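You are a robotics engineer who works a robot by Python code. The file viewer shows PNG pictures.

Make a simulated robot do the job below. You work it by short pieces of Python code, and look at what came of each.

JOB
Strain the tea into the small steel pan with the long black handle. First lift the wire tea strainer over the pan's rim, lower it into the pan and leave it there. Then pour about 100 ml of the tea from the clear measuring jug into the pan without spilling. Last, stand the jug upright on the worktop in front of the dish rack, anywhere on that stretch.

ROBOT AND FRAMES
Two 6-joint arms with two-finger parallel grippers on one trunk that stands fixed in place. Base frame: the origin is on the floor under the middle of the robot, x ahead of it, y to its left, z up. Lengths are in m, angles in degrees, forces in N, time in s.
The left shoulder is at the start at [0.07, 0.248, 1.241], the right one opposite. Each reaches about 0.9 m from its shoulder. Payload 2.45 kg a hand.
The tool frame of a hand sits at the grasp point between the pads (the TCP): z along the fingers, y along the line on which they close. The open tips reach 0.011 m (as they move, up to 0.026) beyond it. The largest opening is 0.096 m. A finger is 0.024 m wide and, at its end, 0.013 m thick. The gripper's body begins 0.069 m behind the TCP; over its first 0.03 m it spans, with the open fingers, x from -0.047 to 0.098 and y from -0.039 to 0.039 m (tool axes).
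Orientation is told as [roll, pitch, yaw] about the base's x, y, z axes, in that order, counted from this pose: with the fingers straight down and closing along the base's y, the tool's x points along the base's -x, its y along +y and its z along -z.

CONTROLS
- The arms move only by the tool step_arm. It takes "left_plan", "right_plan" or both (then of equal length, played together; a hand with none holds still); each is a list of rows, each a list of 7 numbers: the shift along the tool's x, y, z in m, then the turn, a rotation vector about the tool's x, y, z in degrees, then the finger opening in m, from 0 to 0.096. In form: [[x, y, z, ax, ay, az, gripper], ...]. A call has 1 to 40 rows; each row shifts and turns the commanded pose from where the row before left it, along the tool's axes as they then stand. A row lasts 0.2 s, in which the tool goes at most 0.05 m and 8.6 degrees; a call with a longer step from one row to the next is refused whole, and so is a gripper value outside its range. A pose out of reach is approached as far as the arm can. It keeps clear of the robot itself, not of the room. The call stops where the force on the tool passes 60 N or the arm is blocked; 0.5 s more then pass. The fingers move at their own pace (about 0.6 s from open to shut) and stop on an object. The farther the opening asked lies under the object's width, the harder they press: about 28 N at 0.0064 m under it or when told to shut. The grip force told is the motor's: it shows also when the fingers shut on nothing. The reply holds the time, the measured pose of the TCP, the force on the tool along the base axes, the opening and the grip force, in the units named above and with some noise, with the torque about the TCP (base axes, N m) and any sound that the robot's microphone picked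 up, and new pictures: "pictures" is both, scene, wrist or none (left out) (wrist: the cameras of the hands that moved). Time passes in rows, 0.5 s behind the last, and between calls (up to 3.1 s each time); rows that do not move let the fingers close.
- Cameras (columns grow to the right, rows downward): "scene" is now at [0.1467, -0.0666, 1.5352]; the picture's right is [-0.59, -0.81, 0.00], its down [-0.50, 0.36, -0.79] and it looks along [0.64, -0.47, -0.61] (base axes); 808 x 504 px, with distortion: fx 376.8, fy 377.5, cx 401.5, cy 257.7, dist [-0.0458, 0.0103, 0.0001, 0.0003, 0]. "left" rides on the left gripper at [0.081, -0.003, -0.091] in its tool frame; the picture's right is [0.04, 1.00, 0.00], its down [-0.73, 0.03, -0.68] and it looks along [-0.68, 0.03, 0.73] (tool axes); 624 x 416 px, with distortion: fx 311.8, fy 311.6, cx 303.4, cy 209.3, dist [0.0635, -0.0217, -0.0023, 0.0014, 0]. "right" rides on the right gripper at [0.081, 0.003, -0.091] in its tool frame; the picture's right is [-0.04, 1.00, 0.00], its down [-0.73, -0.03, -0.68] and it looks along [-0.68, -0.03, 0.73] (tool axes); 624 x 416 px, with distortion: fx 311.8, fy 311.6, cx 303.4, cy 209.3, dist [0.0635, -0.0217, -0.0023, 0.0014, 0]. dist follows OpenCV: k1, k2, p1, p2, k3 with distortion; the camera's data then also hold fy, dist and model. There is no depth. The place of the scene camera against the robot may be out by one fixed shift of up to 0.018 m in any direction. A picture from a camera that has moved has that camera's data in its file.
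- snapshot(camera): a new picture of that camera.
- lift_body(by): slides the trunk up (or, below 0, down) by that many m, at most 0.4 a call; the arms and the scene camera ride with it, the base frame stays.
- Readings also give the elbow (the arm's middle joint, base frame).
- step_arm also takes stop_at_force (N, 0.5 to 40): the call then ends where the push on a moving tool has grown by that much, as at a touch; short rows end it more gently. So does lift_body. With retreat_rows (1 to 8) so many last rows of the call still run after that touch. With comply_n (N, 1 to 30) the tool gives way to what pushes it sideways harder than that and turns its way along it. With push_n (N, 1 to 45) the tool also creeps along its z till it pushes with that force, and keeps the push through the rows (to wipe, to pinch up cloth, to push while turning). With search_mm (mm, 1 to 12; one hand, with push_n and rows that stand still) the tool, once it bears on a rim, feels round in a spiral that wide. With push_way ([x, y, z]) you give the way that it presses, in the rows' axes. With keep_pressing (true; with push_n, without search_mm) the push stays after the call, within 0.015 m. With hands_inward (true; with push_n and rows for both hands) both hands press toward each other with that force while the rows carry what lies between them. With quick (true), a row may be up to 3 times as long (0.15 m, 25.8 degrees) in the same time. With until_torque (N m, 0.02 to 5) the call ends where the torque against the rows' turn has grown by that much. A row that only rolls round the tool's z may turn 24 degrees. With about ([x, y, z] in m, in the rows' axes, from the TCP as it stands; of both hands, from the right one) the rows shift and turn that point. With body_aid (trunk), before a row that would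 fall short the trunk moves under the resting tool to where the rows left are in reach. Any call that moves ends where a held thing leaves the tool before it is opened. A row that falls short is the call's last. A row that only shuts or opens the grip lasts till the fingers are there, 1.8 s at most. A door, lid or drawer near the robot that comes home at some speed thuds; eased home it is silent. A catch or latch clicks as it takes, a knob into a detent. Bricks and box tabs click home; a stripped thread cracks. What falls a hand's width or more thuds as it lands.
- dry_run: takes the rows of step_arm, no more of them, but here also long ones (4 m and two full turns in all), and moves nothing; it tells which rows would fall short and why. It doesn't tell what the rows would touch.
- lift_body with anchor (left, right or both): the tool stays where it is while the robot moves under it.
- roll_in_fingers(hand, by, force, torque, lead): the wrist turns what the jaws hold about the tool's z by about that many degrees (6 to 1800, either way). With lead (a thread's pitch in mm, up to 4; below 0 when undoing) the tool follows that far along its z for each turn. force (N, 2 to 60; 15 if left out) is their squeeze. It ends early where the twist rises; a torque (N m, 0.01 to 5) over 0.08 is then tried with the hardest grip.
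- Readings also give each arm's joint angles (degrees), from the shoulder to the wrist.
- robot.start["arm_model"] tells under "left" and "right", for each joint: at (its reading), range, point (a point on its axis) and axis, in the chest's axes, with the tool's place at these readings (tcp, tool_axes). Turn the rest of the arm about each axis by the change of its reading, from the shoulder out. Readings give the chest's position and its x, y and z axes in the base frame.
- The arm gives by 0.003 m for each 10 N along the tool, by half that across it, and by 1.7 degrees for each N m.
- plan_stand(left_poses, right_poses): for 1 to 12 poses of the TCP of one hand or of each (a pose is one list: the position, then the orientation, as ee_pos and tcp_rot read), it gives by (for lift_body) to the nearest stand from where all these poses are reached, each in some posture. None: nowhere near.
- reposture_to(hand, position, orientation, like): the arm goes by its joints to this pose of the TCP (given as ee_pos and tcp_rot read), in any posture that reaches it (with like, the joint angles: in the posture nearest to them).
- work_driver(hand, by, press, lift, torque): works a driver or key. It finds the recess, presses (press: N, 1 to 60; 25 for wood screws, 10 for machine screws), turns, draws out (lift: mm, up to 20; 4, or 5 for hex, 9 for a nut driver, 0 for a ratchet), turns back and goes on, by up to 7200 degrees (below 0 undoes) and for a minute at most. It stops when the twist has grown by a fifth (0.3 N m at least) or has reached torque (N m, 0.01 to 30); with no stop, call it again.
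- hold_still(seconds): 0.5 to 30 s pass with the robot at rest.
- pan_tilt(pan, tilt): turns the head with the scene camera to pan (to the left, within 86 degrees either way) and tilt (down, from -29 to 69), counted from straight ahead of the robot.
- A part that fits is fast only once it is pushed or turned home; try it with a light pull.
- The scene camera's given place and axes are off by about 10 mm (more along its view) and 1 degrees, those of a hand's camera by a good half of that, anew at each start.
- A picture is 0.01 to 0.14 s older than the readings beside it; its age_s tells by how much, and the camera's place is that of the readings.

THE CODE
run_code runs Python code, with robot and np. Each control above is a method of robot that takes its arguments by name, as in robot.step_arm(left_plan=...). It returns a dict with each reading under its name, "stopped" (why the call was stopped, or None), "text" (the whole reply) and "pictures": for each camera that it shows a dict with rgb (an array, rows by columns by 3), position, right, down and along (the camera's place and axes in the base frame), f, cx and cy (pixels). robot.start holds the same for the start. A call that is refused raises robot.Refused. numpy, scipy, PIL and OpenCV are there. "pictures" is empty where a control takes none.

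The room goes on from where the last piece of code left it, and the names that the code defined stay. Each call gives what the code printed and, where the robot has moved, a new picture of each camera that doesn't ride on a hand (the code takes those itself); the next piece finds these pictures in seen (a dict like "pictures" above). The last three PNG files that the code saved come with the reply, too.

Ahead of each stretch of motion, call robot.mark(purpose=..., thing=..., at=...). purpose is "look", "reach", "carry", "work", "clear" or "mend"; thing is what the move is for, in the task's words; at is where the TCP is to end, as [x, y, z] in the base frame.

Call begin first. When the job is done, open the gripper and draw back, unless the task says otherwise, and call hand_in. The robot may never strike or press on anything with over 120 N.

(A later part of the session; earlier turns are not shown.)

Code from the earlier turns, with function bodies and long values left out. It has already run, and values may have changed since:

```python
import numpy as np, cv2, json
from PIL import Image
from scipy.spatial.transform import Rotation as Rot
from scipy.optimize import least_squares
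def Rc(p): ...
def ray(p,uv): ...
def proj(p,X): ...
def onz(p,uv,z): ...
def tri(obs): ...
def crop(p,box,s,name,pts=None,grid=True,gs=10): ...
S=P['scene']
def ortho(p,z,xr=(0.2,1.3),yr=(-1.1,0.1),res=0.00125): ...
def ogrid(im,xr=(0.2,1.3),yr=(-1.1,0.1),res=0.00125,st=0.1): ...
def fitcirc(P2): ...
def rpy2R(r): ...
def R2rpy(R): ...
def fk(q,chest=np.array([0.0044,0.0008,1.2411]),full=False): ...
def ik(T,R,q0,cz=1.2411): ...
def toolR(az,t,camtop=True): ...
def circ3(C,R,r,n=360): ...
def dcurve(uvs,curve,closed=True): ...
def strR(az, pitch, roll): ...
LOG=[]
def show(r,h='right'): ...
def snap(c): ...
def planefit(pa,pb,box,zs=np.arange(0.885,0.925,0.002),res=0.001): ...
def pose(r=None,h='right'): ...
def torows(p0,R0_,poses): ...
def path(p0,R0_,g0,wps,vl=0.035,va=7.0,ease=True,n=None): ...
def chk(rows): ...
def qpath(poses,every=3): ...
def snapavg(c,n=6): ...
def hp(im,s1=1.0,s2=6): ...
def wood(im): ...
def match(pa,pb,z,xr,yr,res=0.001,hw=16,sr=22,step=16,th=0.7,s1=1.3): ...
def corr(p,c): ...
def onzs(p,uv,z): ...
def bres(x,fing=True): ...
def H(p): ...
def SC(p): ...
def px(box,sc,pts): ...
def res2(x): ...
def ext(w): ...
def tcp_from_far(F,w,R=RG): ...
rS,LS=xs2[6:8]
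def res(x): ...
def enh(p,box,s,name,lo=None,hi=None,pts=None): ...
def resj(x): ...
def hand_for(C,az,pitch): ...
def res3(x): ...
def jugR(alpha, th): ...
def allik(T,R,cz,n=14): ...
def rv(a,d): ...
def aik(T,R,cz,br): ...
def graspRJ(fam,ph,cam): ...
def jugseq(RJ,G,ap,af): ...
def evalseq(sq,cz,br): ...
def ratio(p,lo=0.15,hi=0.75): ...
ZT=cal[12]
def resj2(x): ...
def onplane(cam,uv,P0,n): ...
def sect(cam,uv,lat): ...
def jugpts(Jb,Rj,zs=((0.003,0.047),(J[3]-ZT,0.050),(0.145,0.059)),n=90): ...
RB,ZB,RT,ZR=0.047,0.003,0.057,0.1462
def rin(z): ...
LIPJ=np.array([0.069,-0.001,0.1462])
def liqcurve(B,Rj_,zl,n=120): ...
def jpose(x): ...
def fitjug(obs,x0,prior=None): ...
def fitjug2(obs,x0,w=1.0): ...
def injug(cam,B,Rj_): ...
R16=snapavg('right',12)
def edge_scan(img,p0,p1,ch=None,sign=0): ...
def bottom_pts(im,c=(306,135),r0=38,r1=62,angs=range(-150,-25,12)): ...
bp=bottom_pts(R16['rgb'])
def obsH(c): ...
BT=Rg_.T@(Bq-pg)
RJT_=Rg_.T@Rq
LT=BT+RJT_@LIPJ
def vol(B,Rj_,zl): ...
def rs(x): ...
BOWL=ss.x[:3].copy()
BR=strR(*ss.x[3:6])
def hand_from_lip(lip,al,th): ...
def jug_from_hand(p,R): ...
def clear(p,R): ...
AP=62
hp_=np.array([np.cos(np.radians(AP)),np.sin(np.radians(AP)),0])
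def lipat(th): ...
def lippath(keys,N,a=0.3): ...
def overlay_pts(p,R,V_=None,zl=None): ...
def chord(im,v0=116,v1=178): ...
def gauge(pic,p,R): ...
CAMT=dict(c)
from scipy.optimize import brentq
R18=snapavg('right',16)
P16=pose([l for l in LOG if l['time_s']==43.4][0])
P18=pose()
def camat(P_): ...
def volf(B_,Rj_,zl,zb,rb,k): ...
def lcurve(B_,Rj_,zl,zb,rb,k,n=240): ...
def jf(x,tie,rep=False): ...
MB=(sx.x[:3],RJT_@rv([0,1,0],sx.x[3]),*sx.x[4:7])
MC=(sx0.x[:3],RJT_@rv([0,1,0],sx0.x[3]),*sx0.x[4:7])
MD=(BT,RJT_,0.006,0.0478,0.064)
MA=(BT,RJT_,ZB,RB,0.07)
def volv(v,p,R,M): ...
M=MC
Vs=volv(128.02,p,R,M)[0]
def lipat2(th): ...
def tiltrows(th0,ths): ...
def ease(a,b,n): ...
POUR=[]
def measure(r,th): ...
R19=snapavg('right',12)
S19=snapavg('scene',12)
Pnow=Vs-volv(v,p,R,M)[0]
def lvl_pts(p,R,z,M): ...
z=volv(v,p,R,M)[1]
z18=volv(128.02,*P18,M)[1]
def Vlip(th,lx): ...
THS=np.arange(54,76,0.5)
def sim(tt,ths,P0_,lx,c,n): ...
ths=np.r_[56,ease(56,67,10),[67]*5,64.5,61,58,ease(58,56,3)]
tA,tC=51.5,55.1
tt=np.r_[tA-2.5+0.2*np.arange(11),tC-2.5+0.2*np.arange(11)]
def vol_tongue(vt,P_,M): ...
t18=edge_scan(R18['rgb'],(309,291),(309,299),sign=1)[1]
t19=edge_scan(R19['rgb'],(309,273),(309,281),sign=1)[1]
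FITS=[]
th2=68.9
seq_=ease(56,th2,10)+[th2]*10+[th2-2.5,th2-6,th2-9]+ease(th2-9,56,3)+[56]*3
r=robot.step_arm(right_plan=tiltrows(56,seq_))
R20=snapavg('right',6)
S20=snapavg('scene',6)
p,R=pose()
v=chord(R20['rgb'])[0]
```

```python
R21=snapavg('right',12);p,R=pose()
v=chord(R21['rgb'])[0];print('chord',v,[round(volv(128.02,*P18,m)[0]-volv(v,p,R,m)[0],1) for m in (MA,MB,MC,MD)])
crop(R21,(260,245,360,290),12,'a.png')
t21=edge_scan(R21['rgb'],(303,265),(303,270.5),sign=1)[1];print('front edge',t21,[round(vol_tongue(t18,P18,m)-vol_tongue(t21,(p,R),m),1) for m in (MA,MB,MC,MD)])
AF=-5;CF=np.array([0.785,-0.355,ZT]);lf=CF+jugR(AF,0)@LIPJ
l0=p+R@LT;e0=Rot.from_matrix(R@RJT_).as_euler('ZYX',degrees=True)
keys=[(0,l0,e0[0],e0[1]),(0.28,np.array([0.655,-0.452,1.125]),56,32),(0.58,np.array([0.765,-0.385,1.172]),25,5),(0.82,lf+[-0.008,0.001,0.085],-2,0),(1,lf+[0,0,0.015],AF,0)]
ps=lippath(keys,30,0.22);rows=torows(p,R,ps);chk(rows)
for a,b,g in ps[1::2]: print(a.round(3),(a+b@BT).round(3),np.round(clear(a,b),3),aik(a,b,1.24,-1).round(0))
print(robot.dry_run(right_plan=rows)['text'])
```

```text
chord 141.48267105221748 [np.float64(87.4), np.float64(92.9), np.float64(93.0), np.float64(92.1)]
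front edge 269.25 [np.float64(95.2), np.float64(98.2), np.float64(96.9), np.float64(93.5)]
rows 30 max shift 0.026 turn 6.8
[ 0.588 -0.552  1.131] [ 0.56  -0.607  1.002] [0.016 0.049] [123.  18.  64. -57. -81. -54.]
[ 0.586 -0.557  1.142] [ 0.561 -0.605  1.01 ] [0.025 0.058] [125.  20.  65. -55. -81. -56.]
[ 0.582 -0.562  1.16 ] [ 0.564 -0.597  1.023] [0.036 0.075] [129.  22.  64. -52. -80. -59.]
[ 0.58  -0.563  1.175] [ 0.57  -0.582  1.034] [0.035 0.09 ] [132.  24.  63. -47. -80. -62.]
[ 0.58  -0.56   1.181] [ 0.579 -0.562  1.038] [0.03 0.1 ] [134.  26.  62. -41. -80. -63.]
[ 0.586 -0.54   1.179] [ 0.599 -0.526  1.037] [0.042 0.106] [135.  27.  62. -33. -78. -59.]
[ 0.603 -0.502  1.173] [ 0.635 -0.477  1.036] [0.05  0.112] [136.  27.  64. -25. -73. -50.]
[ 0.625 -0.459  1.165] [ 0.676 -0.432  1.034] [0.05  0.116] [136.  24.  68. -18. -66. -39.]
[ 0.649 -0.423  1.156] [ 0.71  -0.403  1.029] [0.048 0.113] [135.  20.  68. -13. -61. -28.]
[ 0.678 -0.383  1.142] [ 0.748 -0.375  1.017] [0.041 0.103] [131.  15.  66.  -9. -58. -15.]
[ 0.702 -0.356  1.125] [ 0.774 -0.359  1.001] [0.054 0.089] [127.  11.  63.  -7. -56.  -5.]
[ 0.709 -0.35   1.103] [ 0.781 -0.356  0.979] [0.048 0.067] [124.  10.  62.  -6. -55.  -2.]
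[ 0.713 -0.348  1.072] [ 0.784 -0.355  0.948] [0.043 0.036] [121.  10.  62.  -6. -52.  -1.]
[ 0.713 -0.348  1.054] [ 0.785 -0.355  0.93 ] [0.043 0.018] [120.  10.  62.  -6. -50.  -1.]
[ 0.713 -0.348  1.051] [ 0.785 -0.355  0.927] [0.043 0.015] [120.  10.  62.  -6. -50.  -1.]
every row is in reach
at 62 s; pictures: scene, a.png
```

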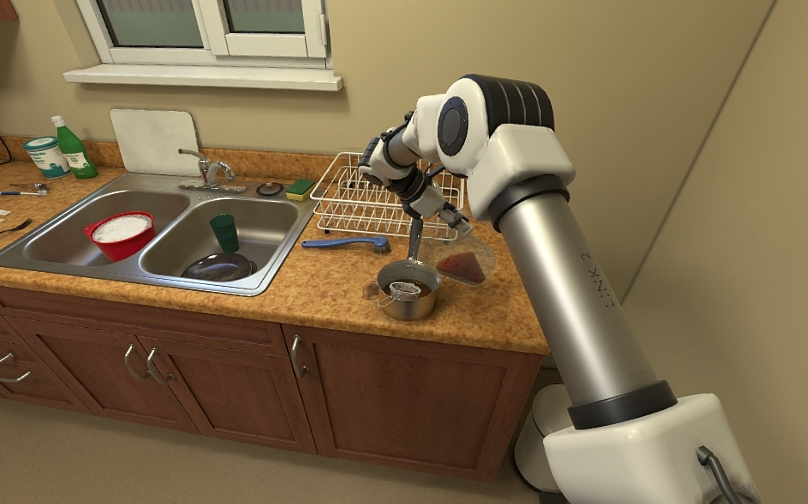

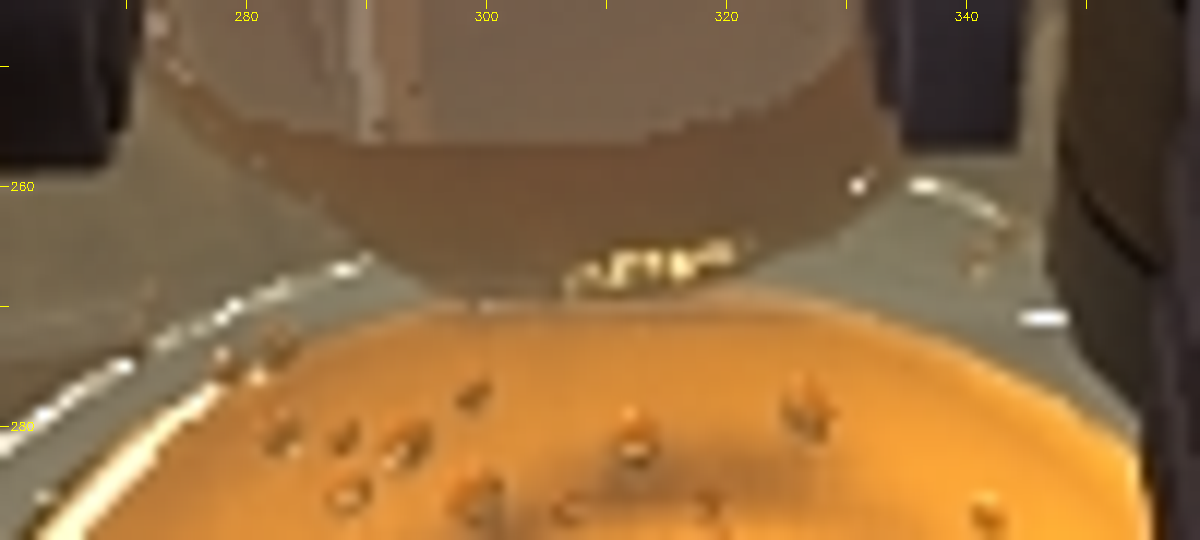

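```python
robot.mark(purpose='carry',thing='clear measuring jug',at=[0.713,-0.348,1.036])
r=robot.step_arm(right_plan=rows);show(r)
R22=snapavg('right',8);S22=snapavg('scene',8);p,R=pose()
B_,Rj_=jug_from_hand(p,R);print(B_,Rot.from_matrix(Rj_).as_euler('ZYX',degrees=True))
print(np.array(bottom_pts(R22['rgb'])).round(1)[3:8].tolist(),np.array(bp).round(1)[3:8].tolist())
Image.fromarray(R22['rgb']).resize((1248,832),Image.LANCZOS).save('a.png')
crop(S22,(280,200,540,340),5,'b.png')
```

```text
t 68.4 stopped None
  ee_pos [0.7125, -0.3472, 1.0519];  tcp_rot [-0.2, -7.7, -4.9];  contact_force [0.4, -1.4, -3.4];  moment [0.02, 0.17, -0.02];  gripper_width 0.0202;  grasp_force 27.8;  joint angles [121.0, 10.2, 0.0, 63.7, -6.2, -49.0, -0.6];  elbow [0.4041, -0.3169, 1.4055];
  | right joints allow a turn about the tool's z of: [170.0, -170.0]
  | trunk travel left (down, up): [-0.726, 0.114]
  | chest position: [0.0053, -0.001, 1.2397]
  | head pan, tilt: [-36.2, 37.7]
[ 0.7837 -0.3548  0.9281] [-4.9519  0.2659 -0.1618]
[[282.2, 88.4], [294.0, 85.8], [306.0, 85.0], [318.0, 85.8], [329.6, 88.9]] [[282.5, 89.1], [294.0, 86.1], [306.0, 85.2], [317.9, 86.3], [329.5, 89.1]]
at 68 s; pictures: scene, a.png, b.png
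```

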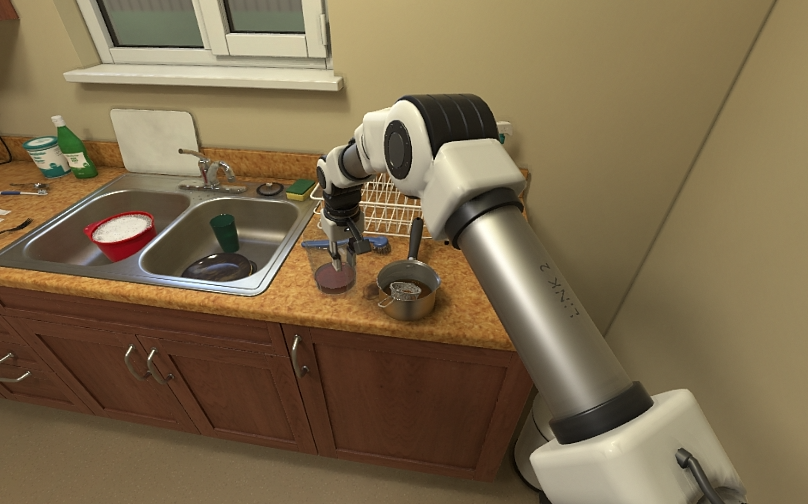

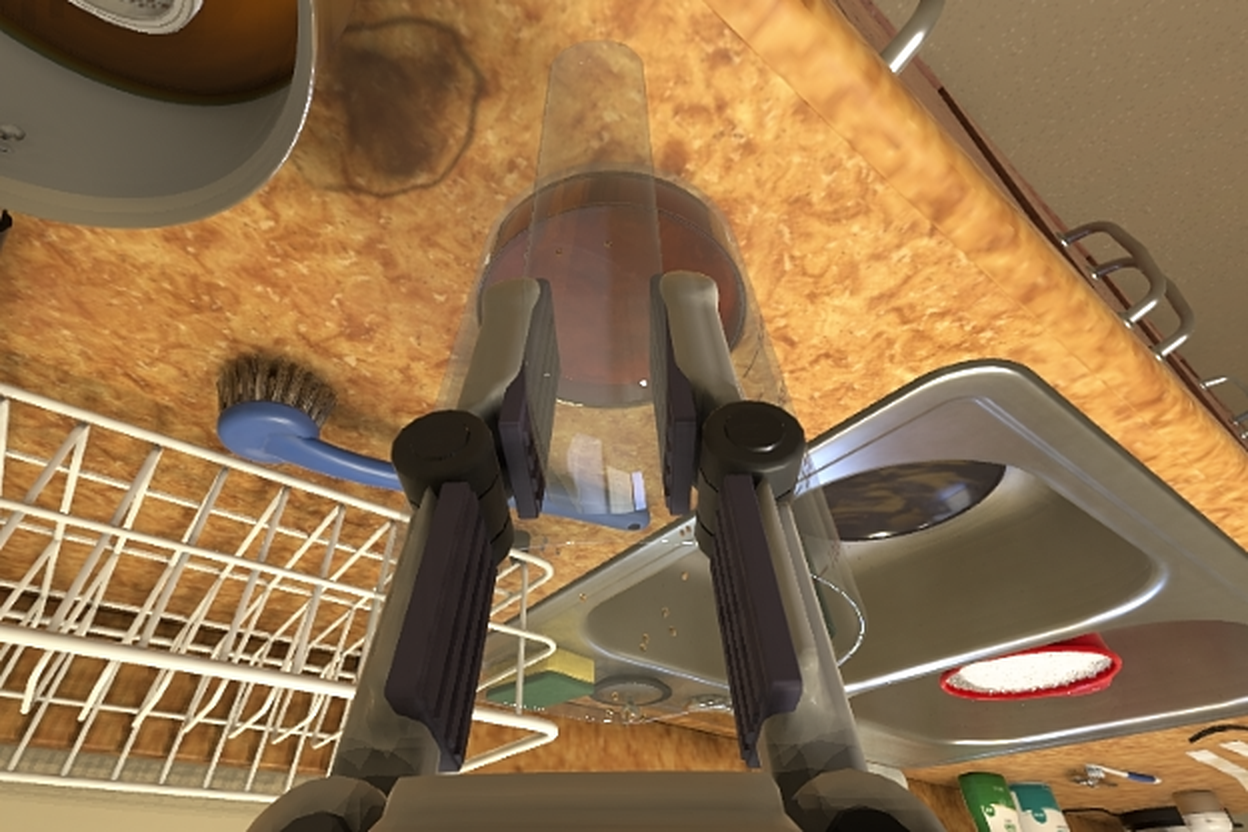

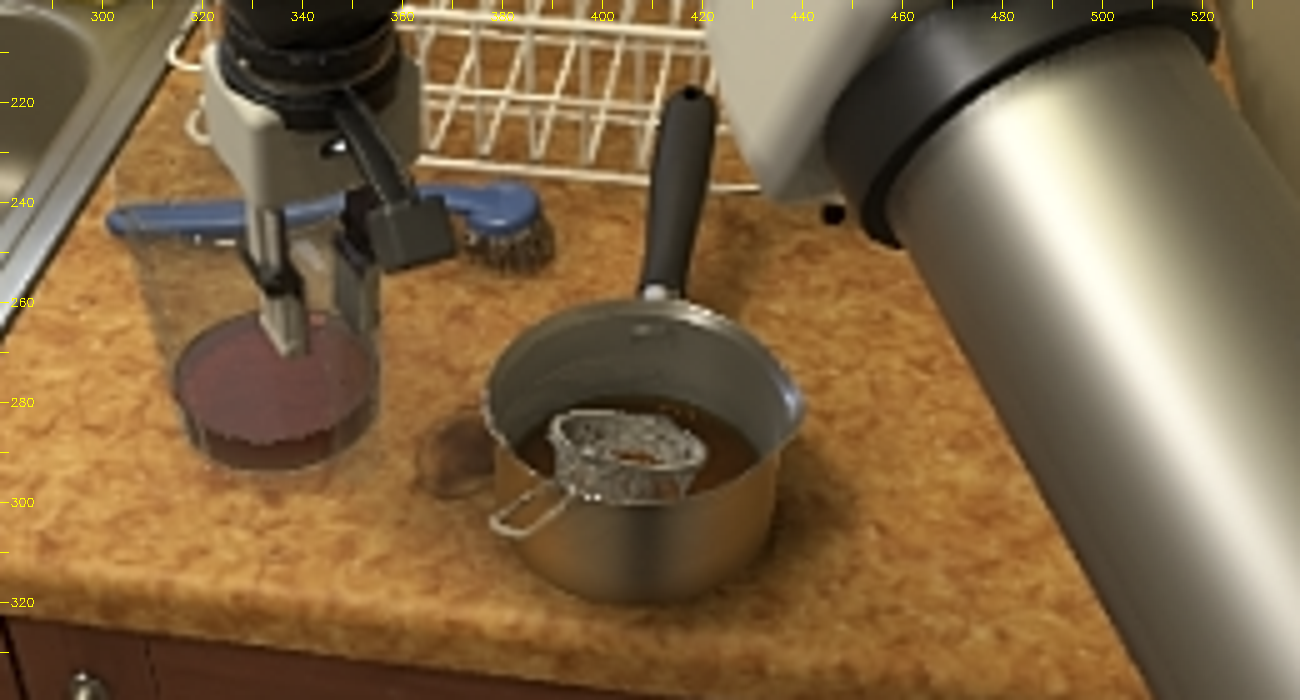

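```python
R22=snapavg('right',12);P22=pose()
crop(R22,(230,75,390,225),7,'a.png')
def upl(pic,P_,near,far,M):
    bt,rt,zb,rb,k=M;B_,Rj_=P_[0]+P_[1]@bt,P_[1]@rt;c=camat(P_);out=[]
    for vv,fn in ((near,np.min),(far,np.max)):
        z=brentq(lambda z:fn(proj(c,lcurve(B_,Rj_,z,zb,rb,k,120))[:,1])-vv,B_[2]+0.006,B_[2]+0.07);out.append(volf(B_,Rj_,z,zb,rb,k))
    return np.array(out)
print(R16['rgb'][108:120,300:310].mean(1).round(0).T);print(R22['rgb'][96:108,300:310].mean(1).round(0).T)
print(R16['rgb'][208:220,303:310].mean(1).round(0).T);print(R22['rgb'][198:210,303:310].mean(1).round(0).T)
f16=edge_scan(R16['rgb'],(308,210),(308,217),sign=1)[1];f22=edge_scan(R22['rgb'],(308,199),(308,208),sign=1)[1];print(f16,f22)
for m in (MA,MB,MC,MD):
    a=upl(R16,P16,114,f16,m);b=upl(R22,P22,101.5,f22,m);print(a.round(0),b.round(0),(a-b).round(0))
```

```text
[[ 75.  75.  76.  75.  75.  76.  83.  84.  89. 111. 159. 170.]
 [ 58.  58.  58.  57.  56.  56.  60.  58.  54.  56.  79.  75.]
 [ 43.  42.  42.  41.  40.  39.  43.  41.  37.  36.  54.  48.]]
[[87. 86. 86. 84. 83. 93. 85. 91. 95. 96. 96. 97.]
 [64. 63. 63. 62. 61. 71. 63. 68. 70. 70. 69. 69.]
 [46. 45. 45. 44. 43. 53. 46. 53. 56. 55. 52. 52.]]
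[[ 99. 100. 100. 100. 101. 104. 138. 113. 132. 213. 221. 208.]
 [ 81.  82.  83.  84.  85.  89. 123.  97. 114. 202. 210. 193.]
 [ 65.  66.  66.  66.  66.  66.  96.  67.  85. 178. 191. 171.]]
[[120. 120. 119. 118. 122. 125. 152. 178. 185. 183. 179. 183.]
 [101. 102. 103. 103. 108. 109. 130. 150. 154. 151. 147. 150.]
 [ 87.  88.  88.  87.  88.  83.  97. 110. 110. 107. 104. 110.]]
216.25 204.0
[261. 262.] [154. 162.] [107.  99.]
[248. 248.] [146. 144.] [102. 104.]
[253. 251.] [149. 147.] [103. 103.]
[250. 243.] [143. 142.] [107. 102.]
at 68 s; pictures: a.png
```

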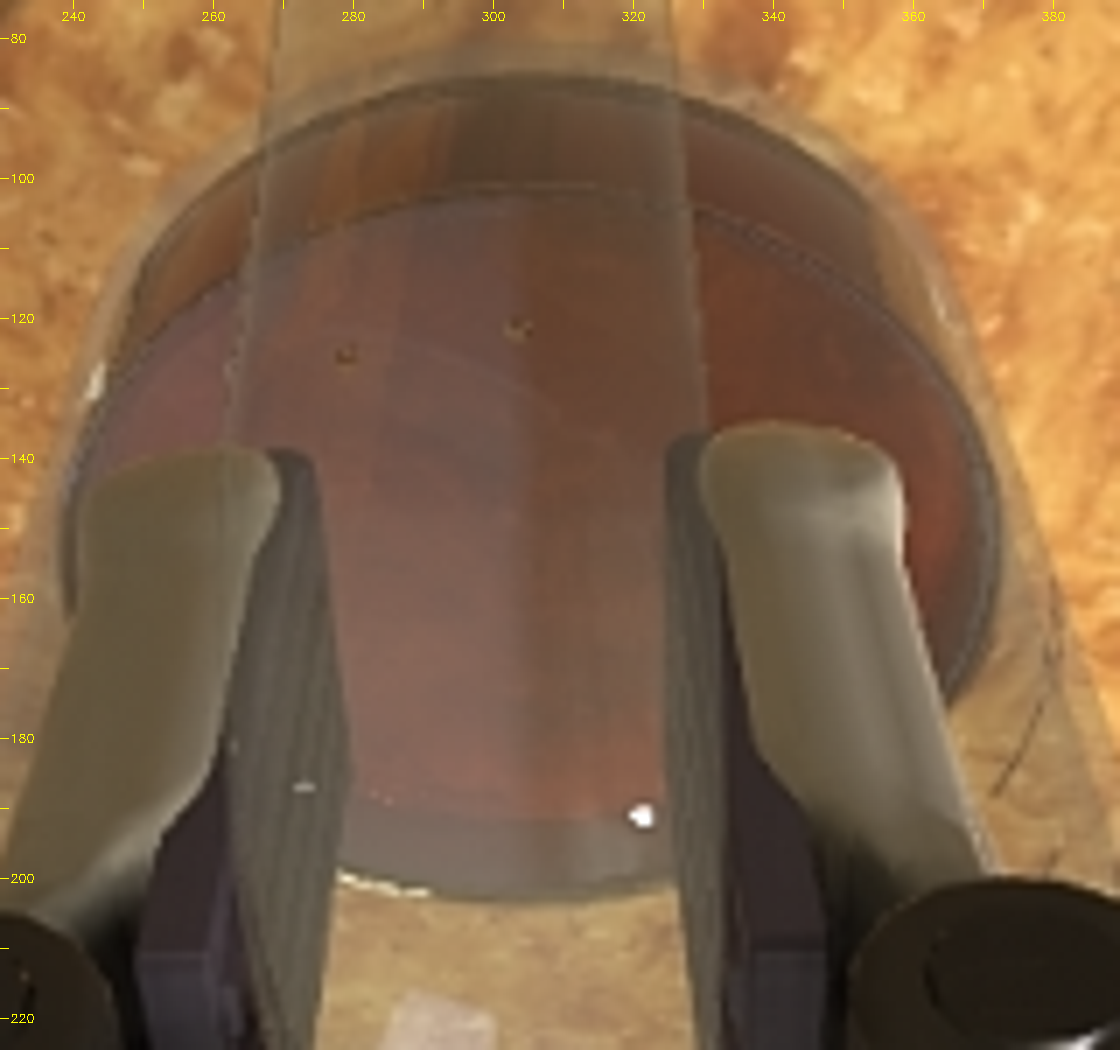

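```python
p,R=pose();pf,Rf=hand_from_lip(lf+[0,0,-0.002],AF,0);pf[:2]=p[:2]
ps=path(p,R,0.0,[(pf,Rf,0.0)],vl=0.004);rows=torows(p,R,ps);chk(rows)
robot.mark(purpose='carry',thing='clear measuring jug',at=pf.round(3).tolist())
r=robot.step_arm(right_plan=rows,stop_at_force=3.5);show(r)
p,R=pose();print('base z',(p+R@BT)[2],ZT)
R23=snapavg('right',4);print(np.array(bottom_pts(R23['rgb'])).round(1)[3:8].tolist())
Image.fromarray(R23['rgb']).resize((936,624),Image.LANCZOS).save('a.png')
```

```text
rows 7 max shift 0.003 turn 0.1
t 70.3 stopped stopped in row 7 (right hand): the force on the tool changed by as much as was asked; the commanded pose now lies on the row's line, as far along as the tool got
  ee_pos [0.7126, -0.3464, 1.038];  tcp_rot [0.1, -8.2, -4.8];  contact_force [0.4, -0.7, -0.6];  moment [-0.07, 0.03, 0.0];  gripper_width 0.0202;  grasp_force 27.4;  joint angles [120.1, 10.3, 0.0, 64.6, -6.0, -46.7, -0.7];  elbow [0.4046, -0.3157, 1.3985];
  | right joints allow a turn about the tool's z of: [170.0, -170.0]
  | trunk travel left (down, up): [-0.724, 0.116]
  | chest position: [0.0053, -0.001, 1.2397]
  | head pan, tilt: [-36.2, 37.7]
  | stopped in row 7 (right hand): the force on the tool changed by as much as was asked; the commanded pose now lies on the row's line, as far along as the tool got
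base z 0.9148093173051182 0.9123583938028338
[[282.3, 88.7], [294.0, 85.8], [306.0, 85.2], [318.0, 86.1], [329.5, 89.1]]
at 70 s; pictures: scene, a.png
```

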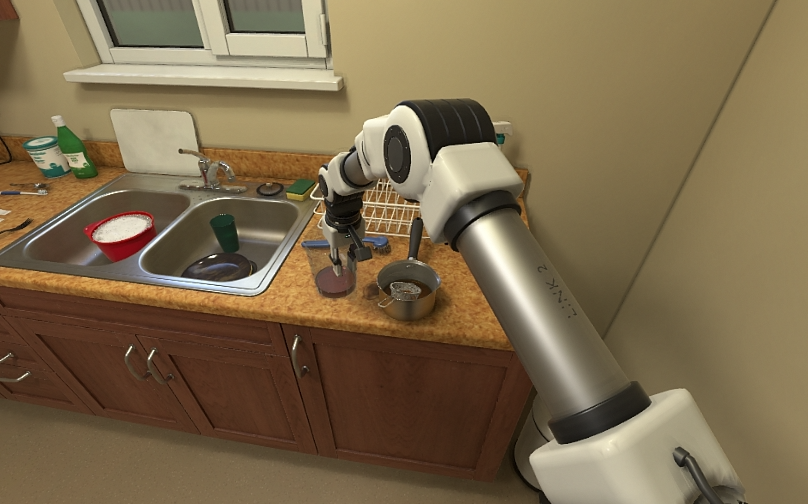

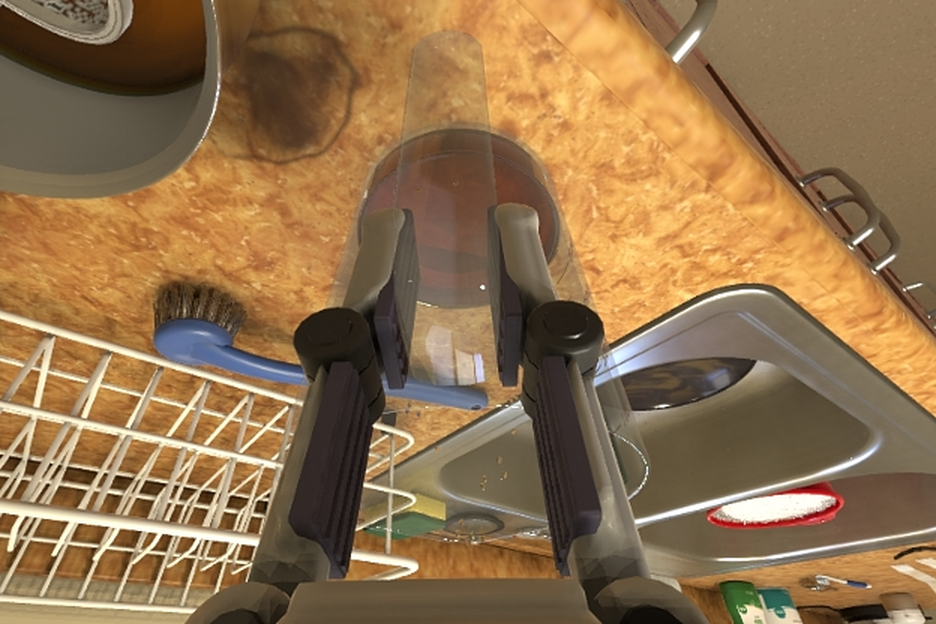

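```python
p,R=pose();X_=jugR(AF,0)[:,0]
end=np.array([0.59,-0.27,1.18])
ps=[(p,R,0.05)]+path(p,R,0.05,[(p-R[:,2]*0.075-X_*0.012,R,0.06),(end,R,0.096)],vl=0.03)
rows=torows(p,R,ps);chk(rows);print([(a-p).round(3).tolist() for a,b,g in ps[:6]])
d=robot.dry_run(right_plan=rows)['text'];print(d)
assert 'every row is in reach' in d
robot.mark(purpose='clear',thing='clear measuring jug',at=end.tolist())
r=robot.step_arm(right_plan=rows);show(r)
R24=snapavg('right',8);S24=snapavg('scene',8)
Image.fromarray(R24['rgb']).resize((1248,832),Image.LANCZOS).save('a.png')
crop(S24,(280,200,560,360),5,'b.png');crop(S,(280,200,560,360),5,'c.png')
```

```text
rows 12 max shift 0.029 turn 0.0
[[0.0, 0.0, 0.0], [-0.001, 0.0, 0.006], [-0.004, 0.0, 0.025], [-0.012, 0.001, 0.05], [-0.021, 0.002, 0.071], [-0.031, 0.004, 0.087]]
every row is in reach
t 74.1 stopped None
  ee_pos [0.5913, -0.2714, 1.1807];  tcp_rot [0.1, -8.1, -4.9];  contact_force [0.3, 0.1, 0.7];  moment [0.0, 0.01, 0.02];  gripper_width 0.0943;  grasp_force 0.1;  joint angles [149.4, 3.2, 0.0, 95.9, -4.3, -45.1, 5.9];  elbow [0.2875, -0.2686, 1.5474];
  | right joints allow a turn about the tool's z of: [160.0, -170.0]
  | trunk travel left (down, up): [-0.724, 0.116]
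  | chest position: [0.0045, -0.0, 1.239]
  | head pan, tilt: [-36.2, 37.7]
at 74 s; pictures: scene, a.png, b.png, c.png
```

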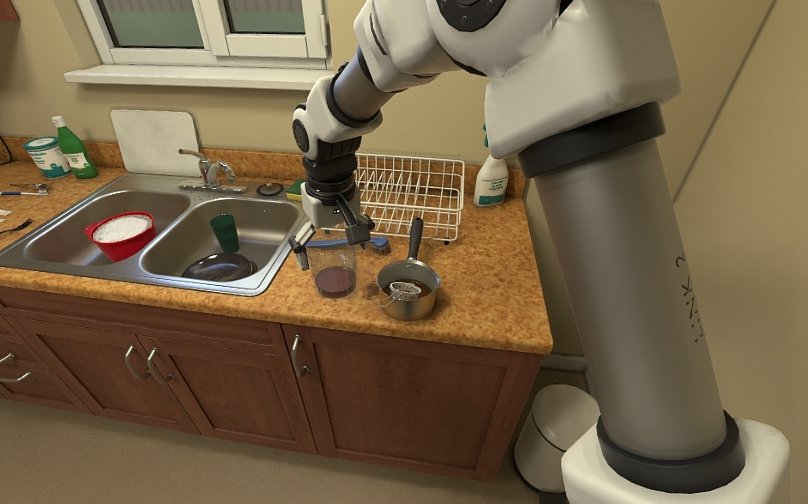

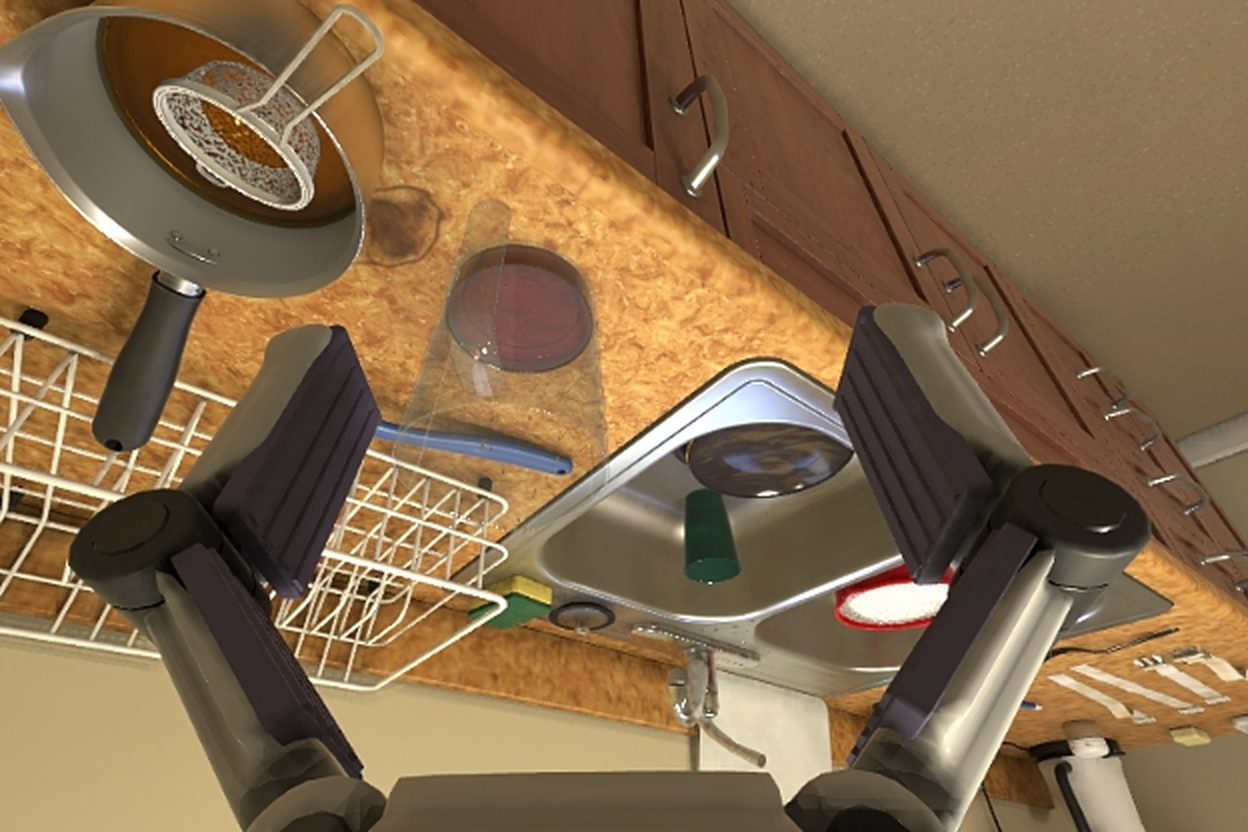

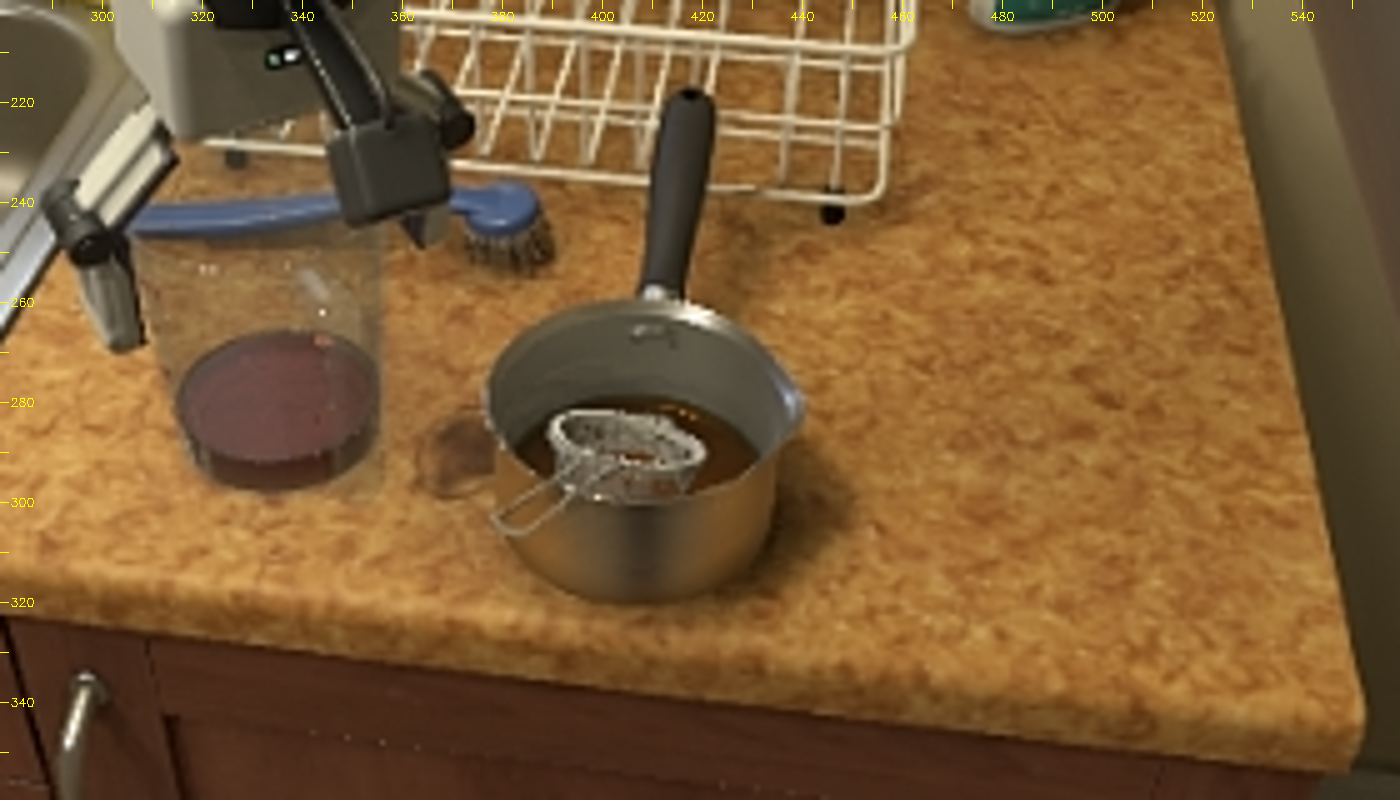

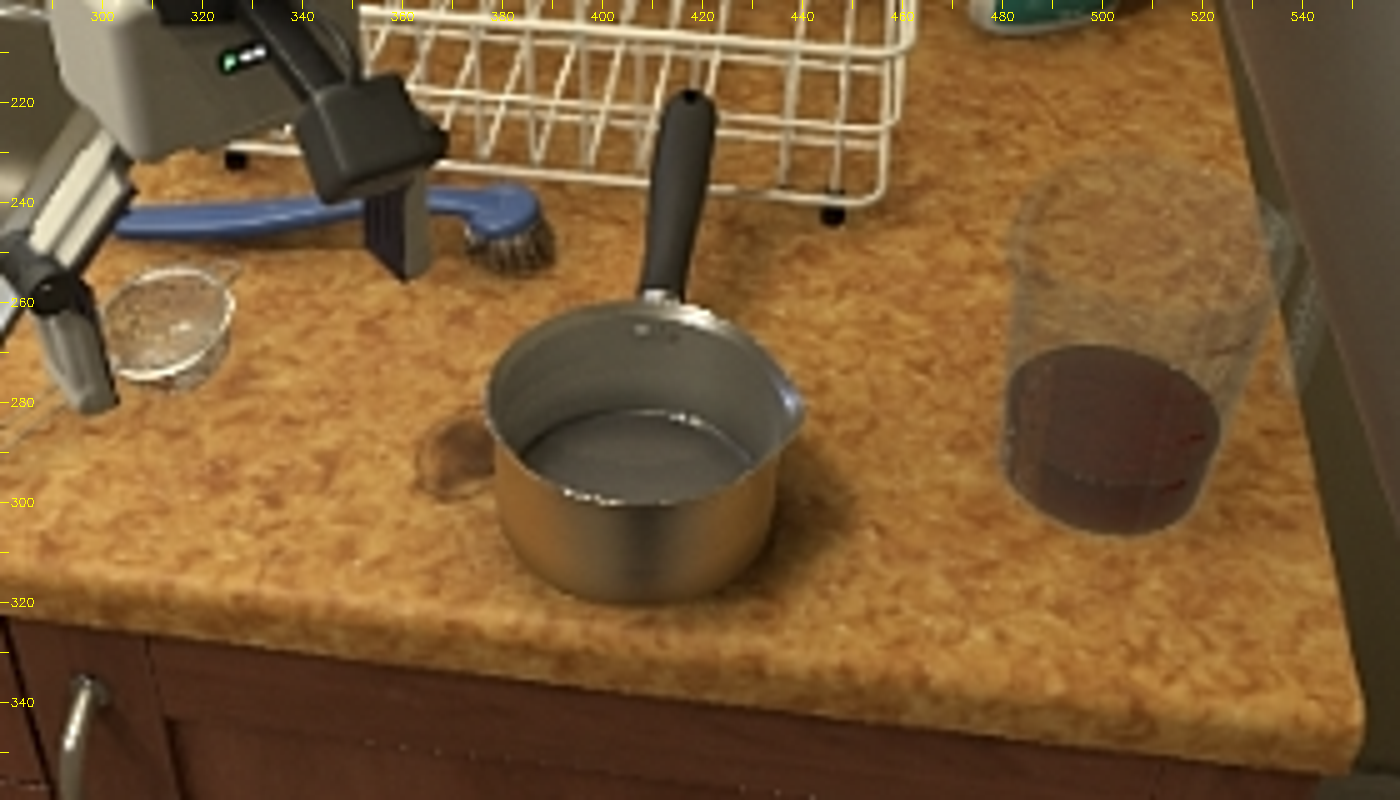

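Request:
hand_in()

```text
Handed in.
```

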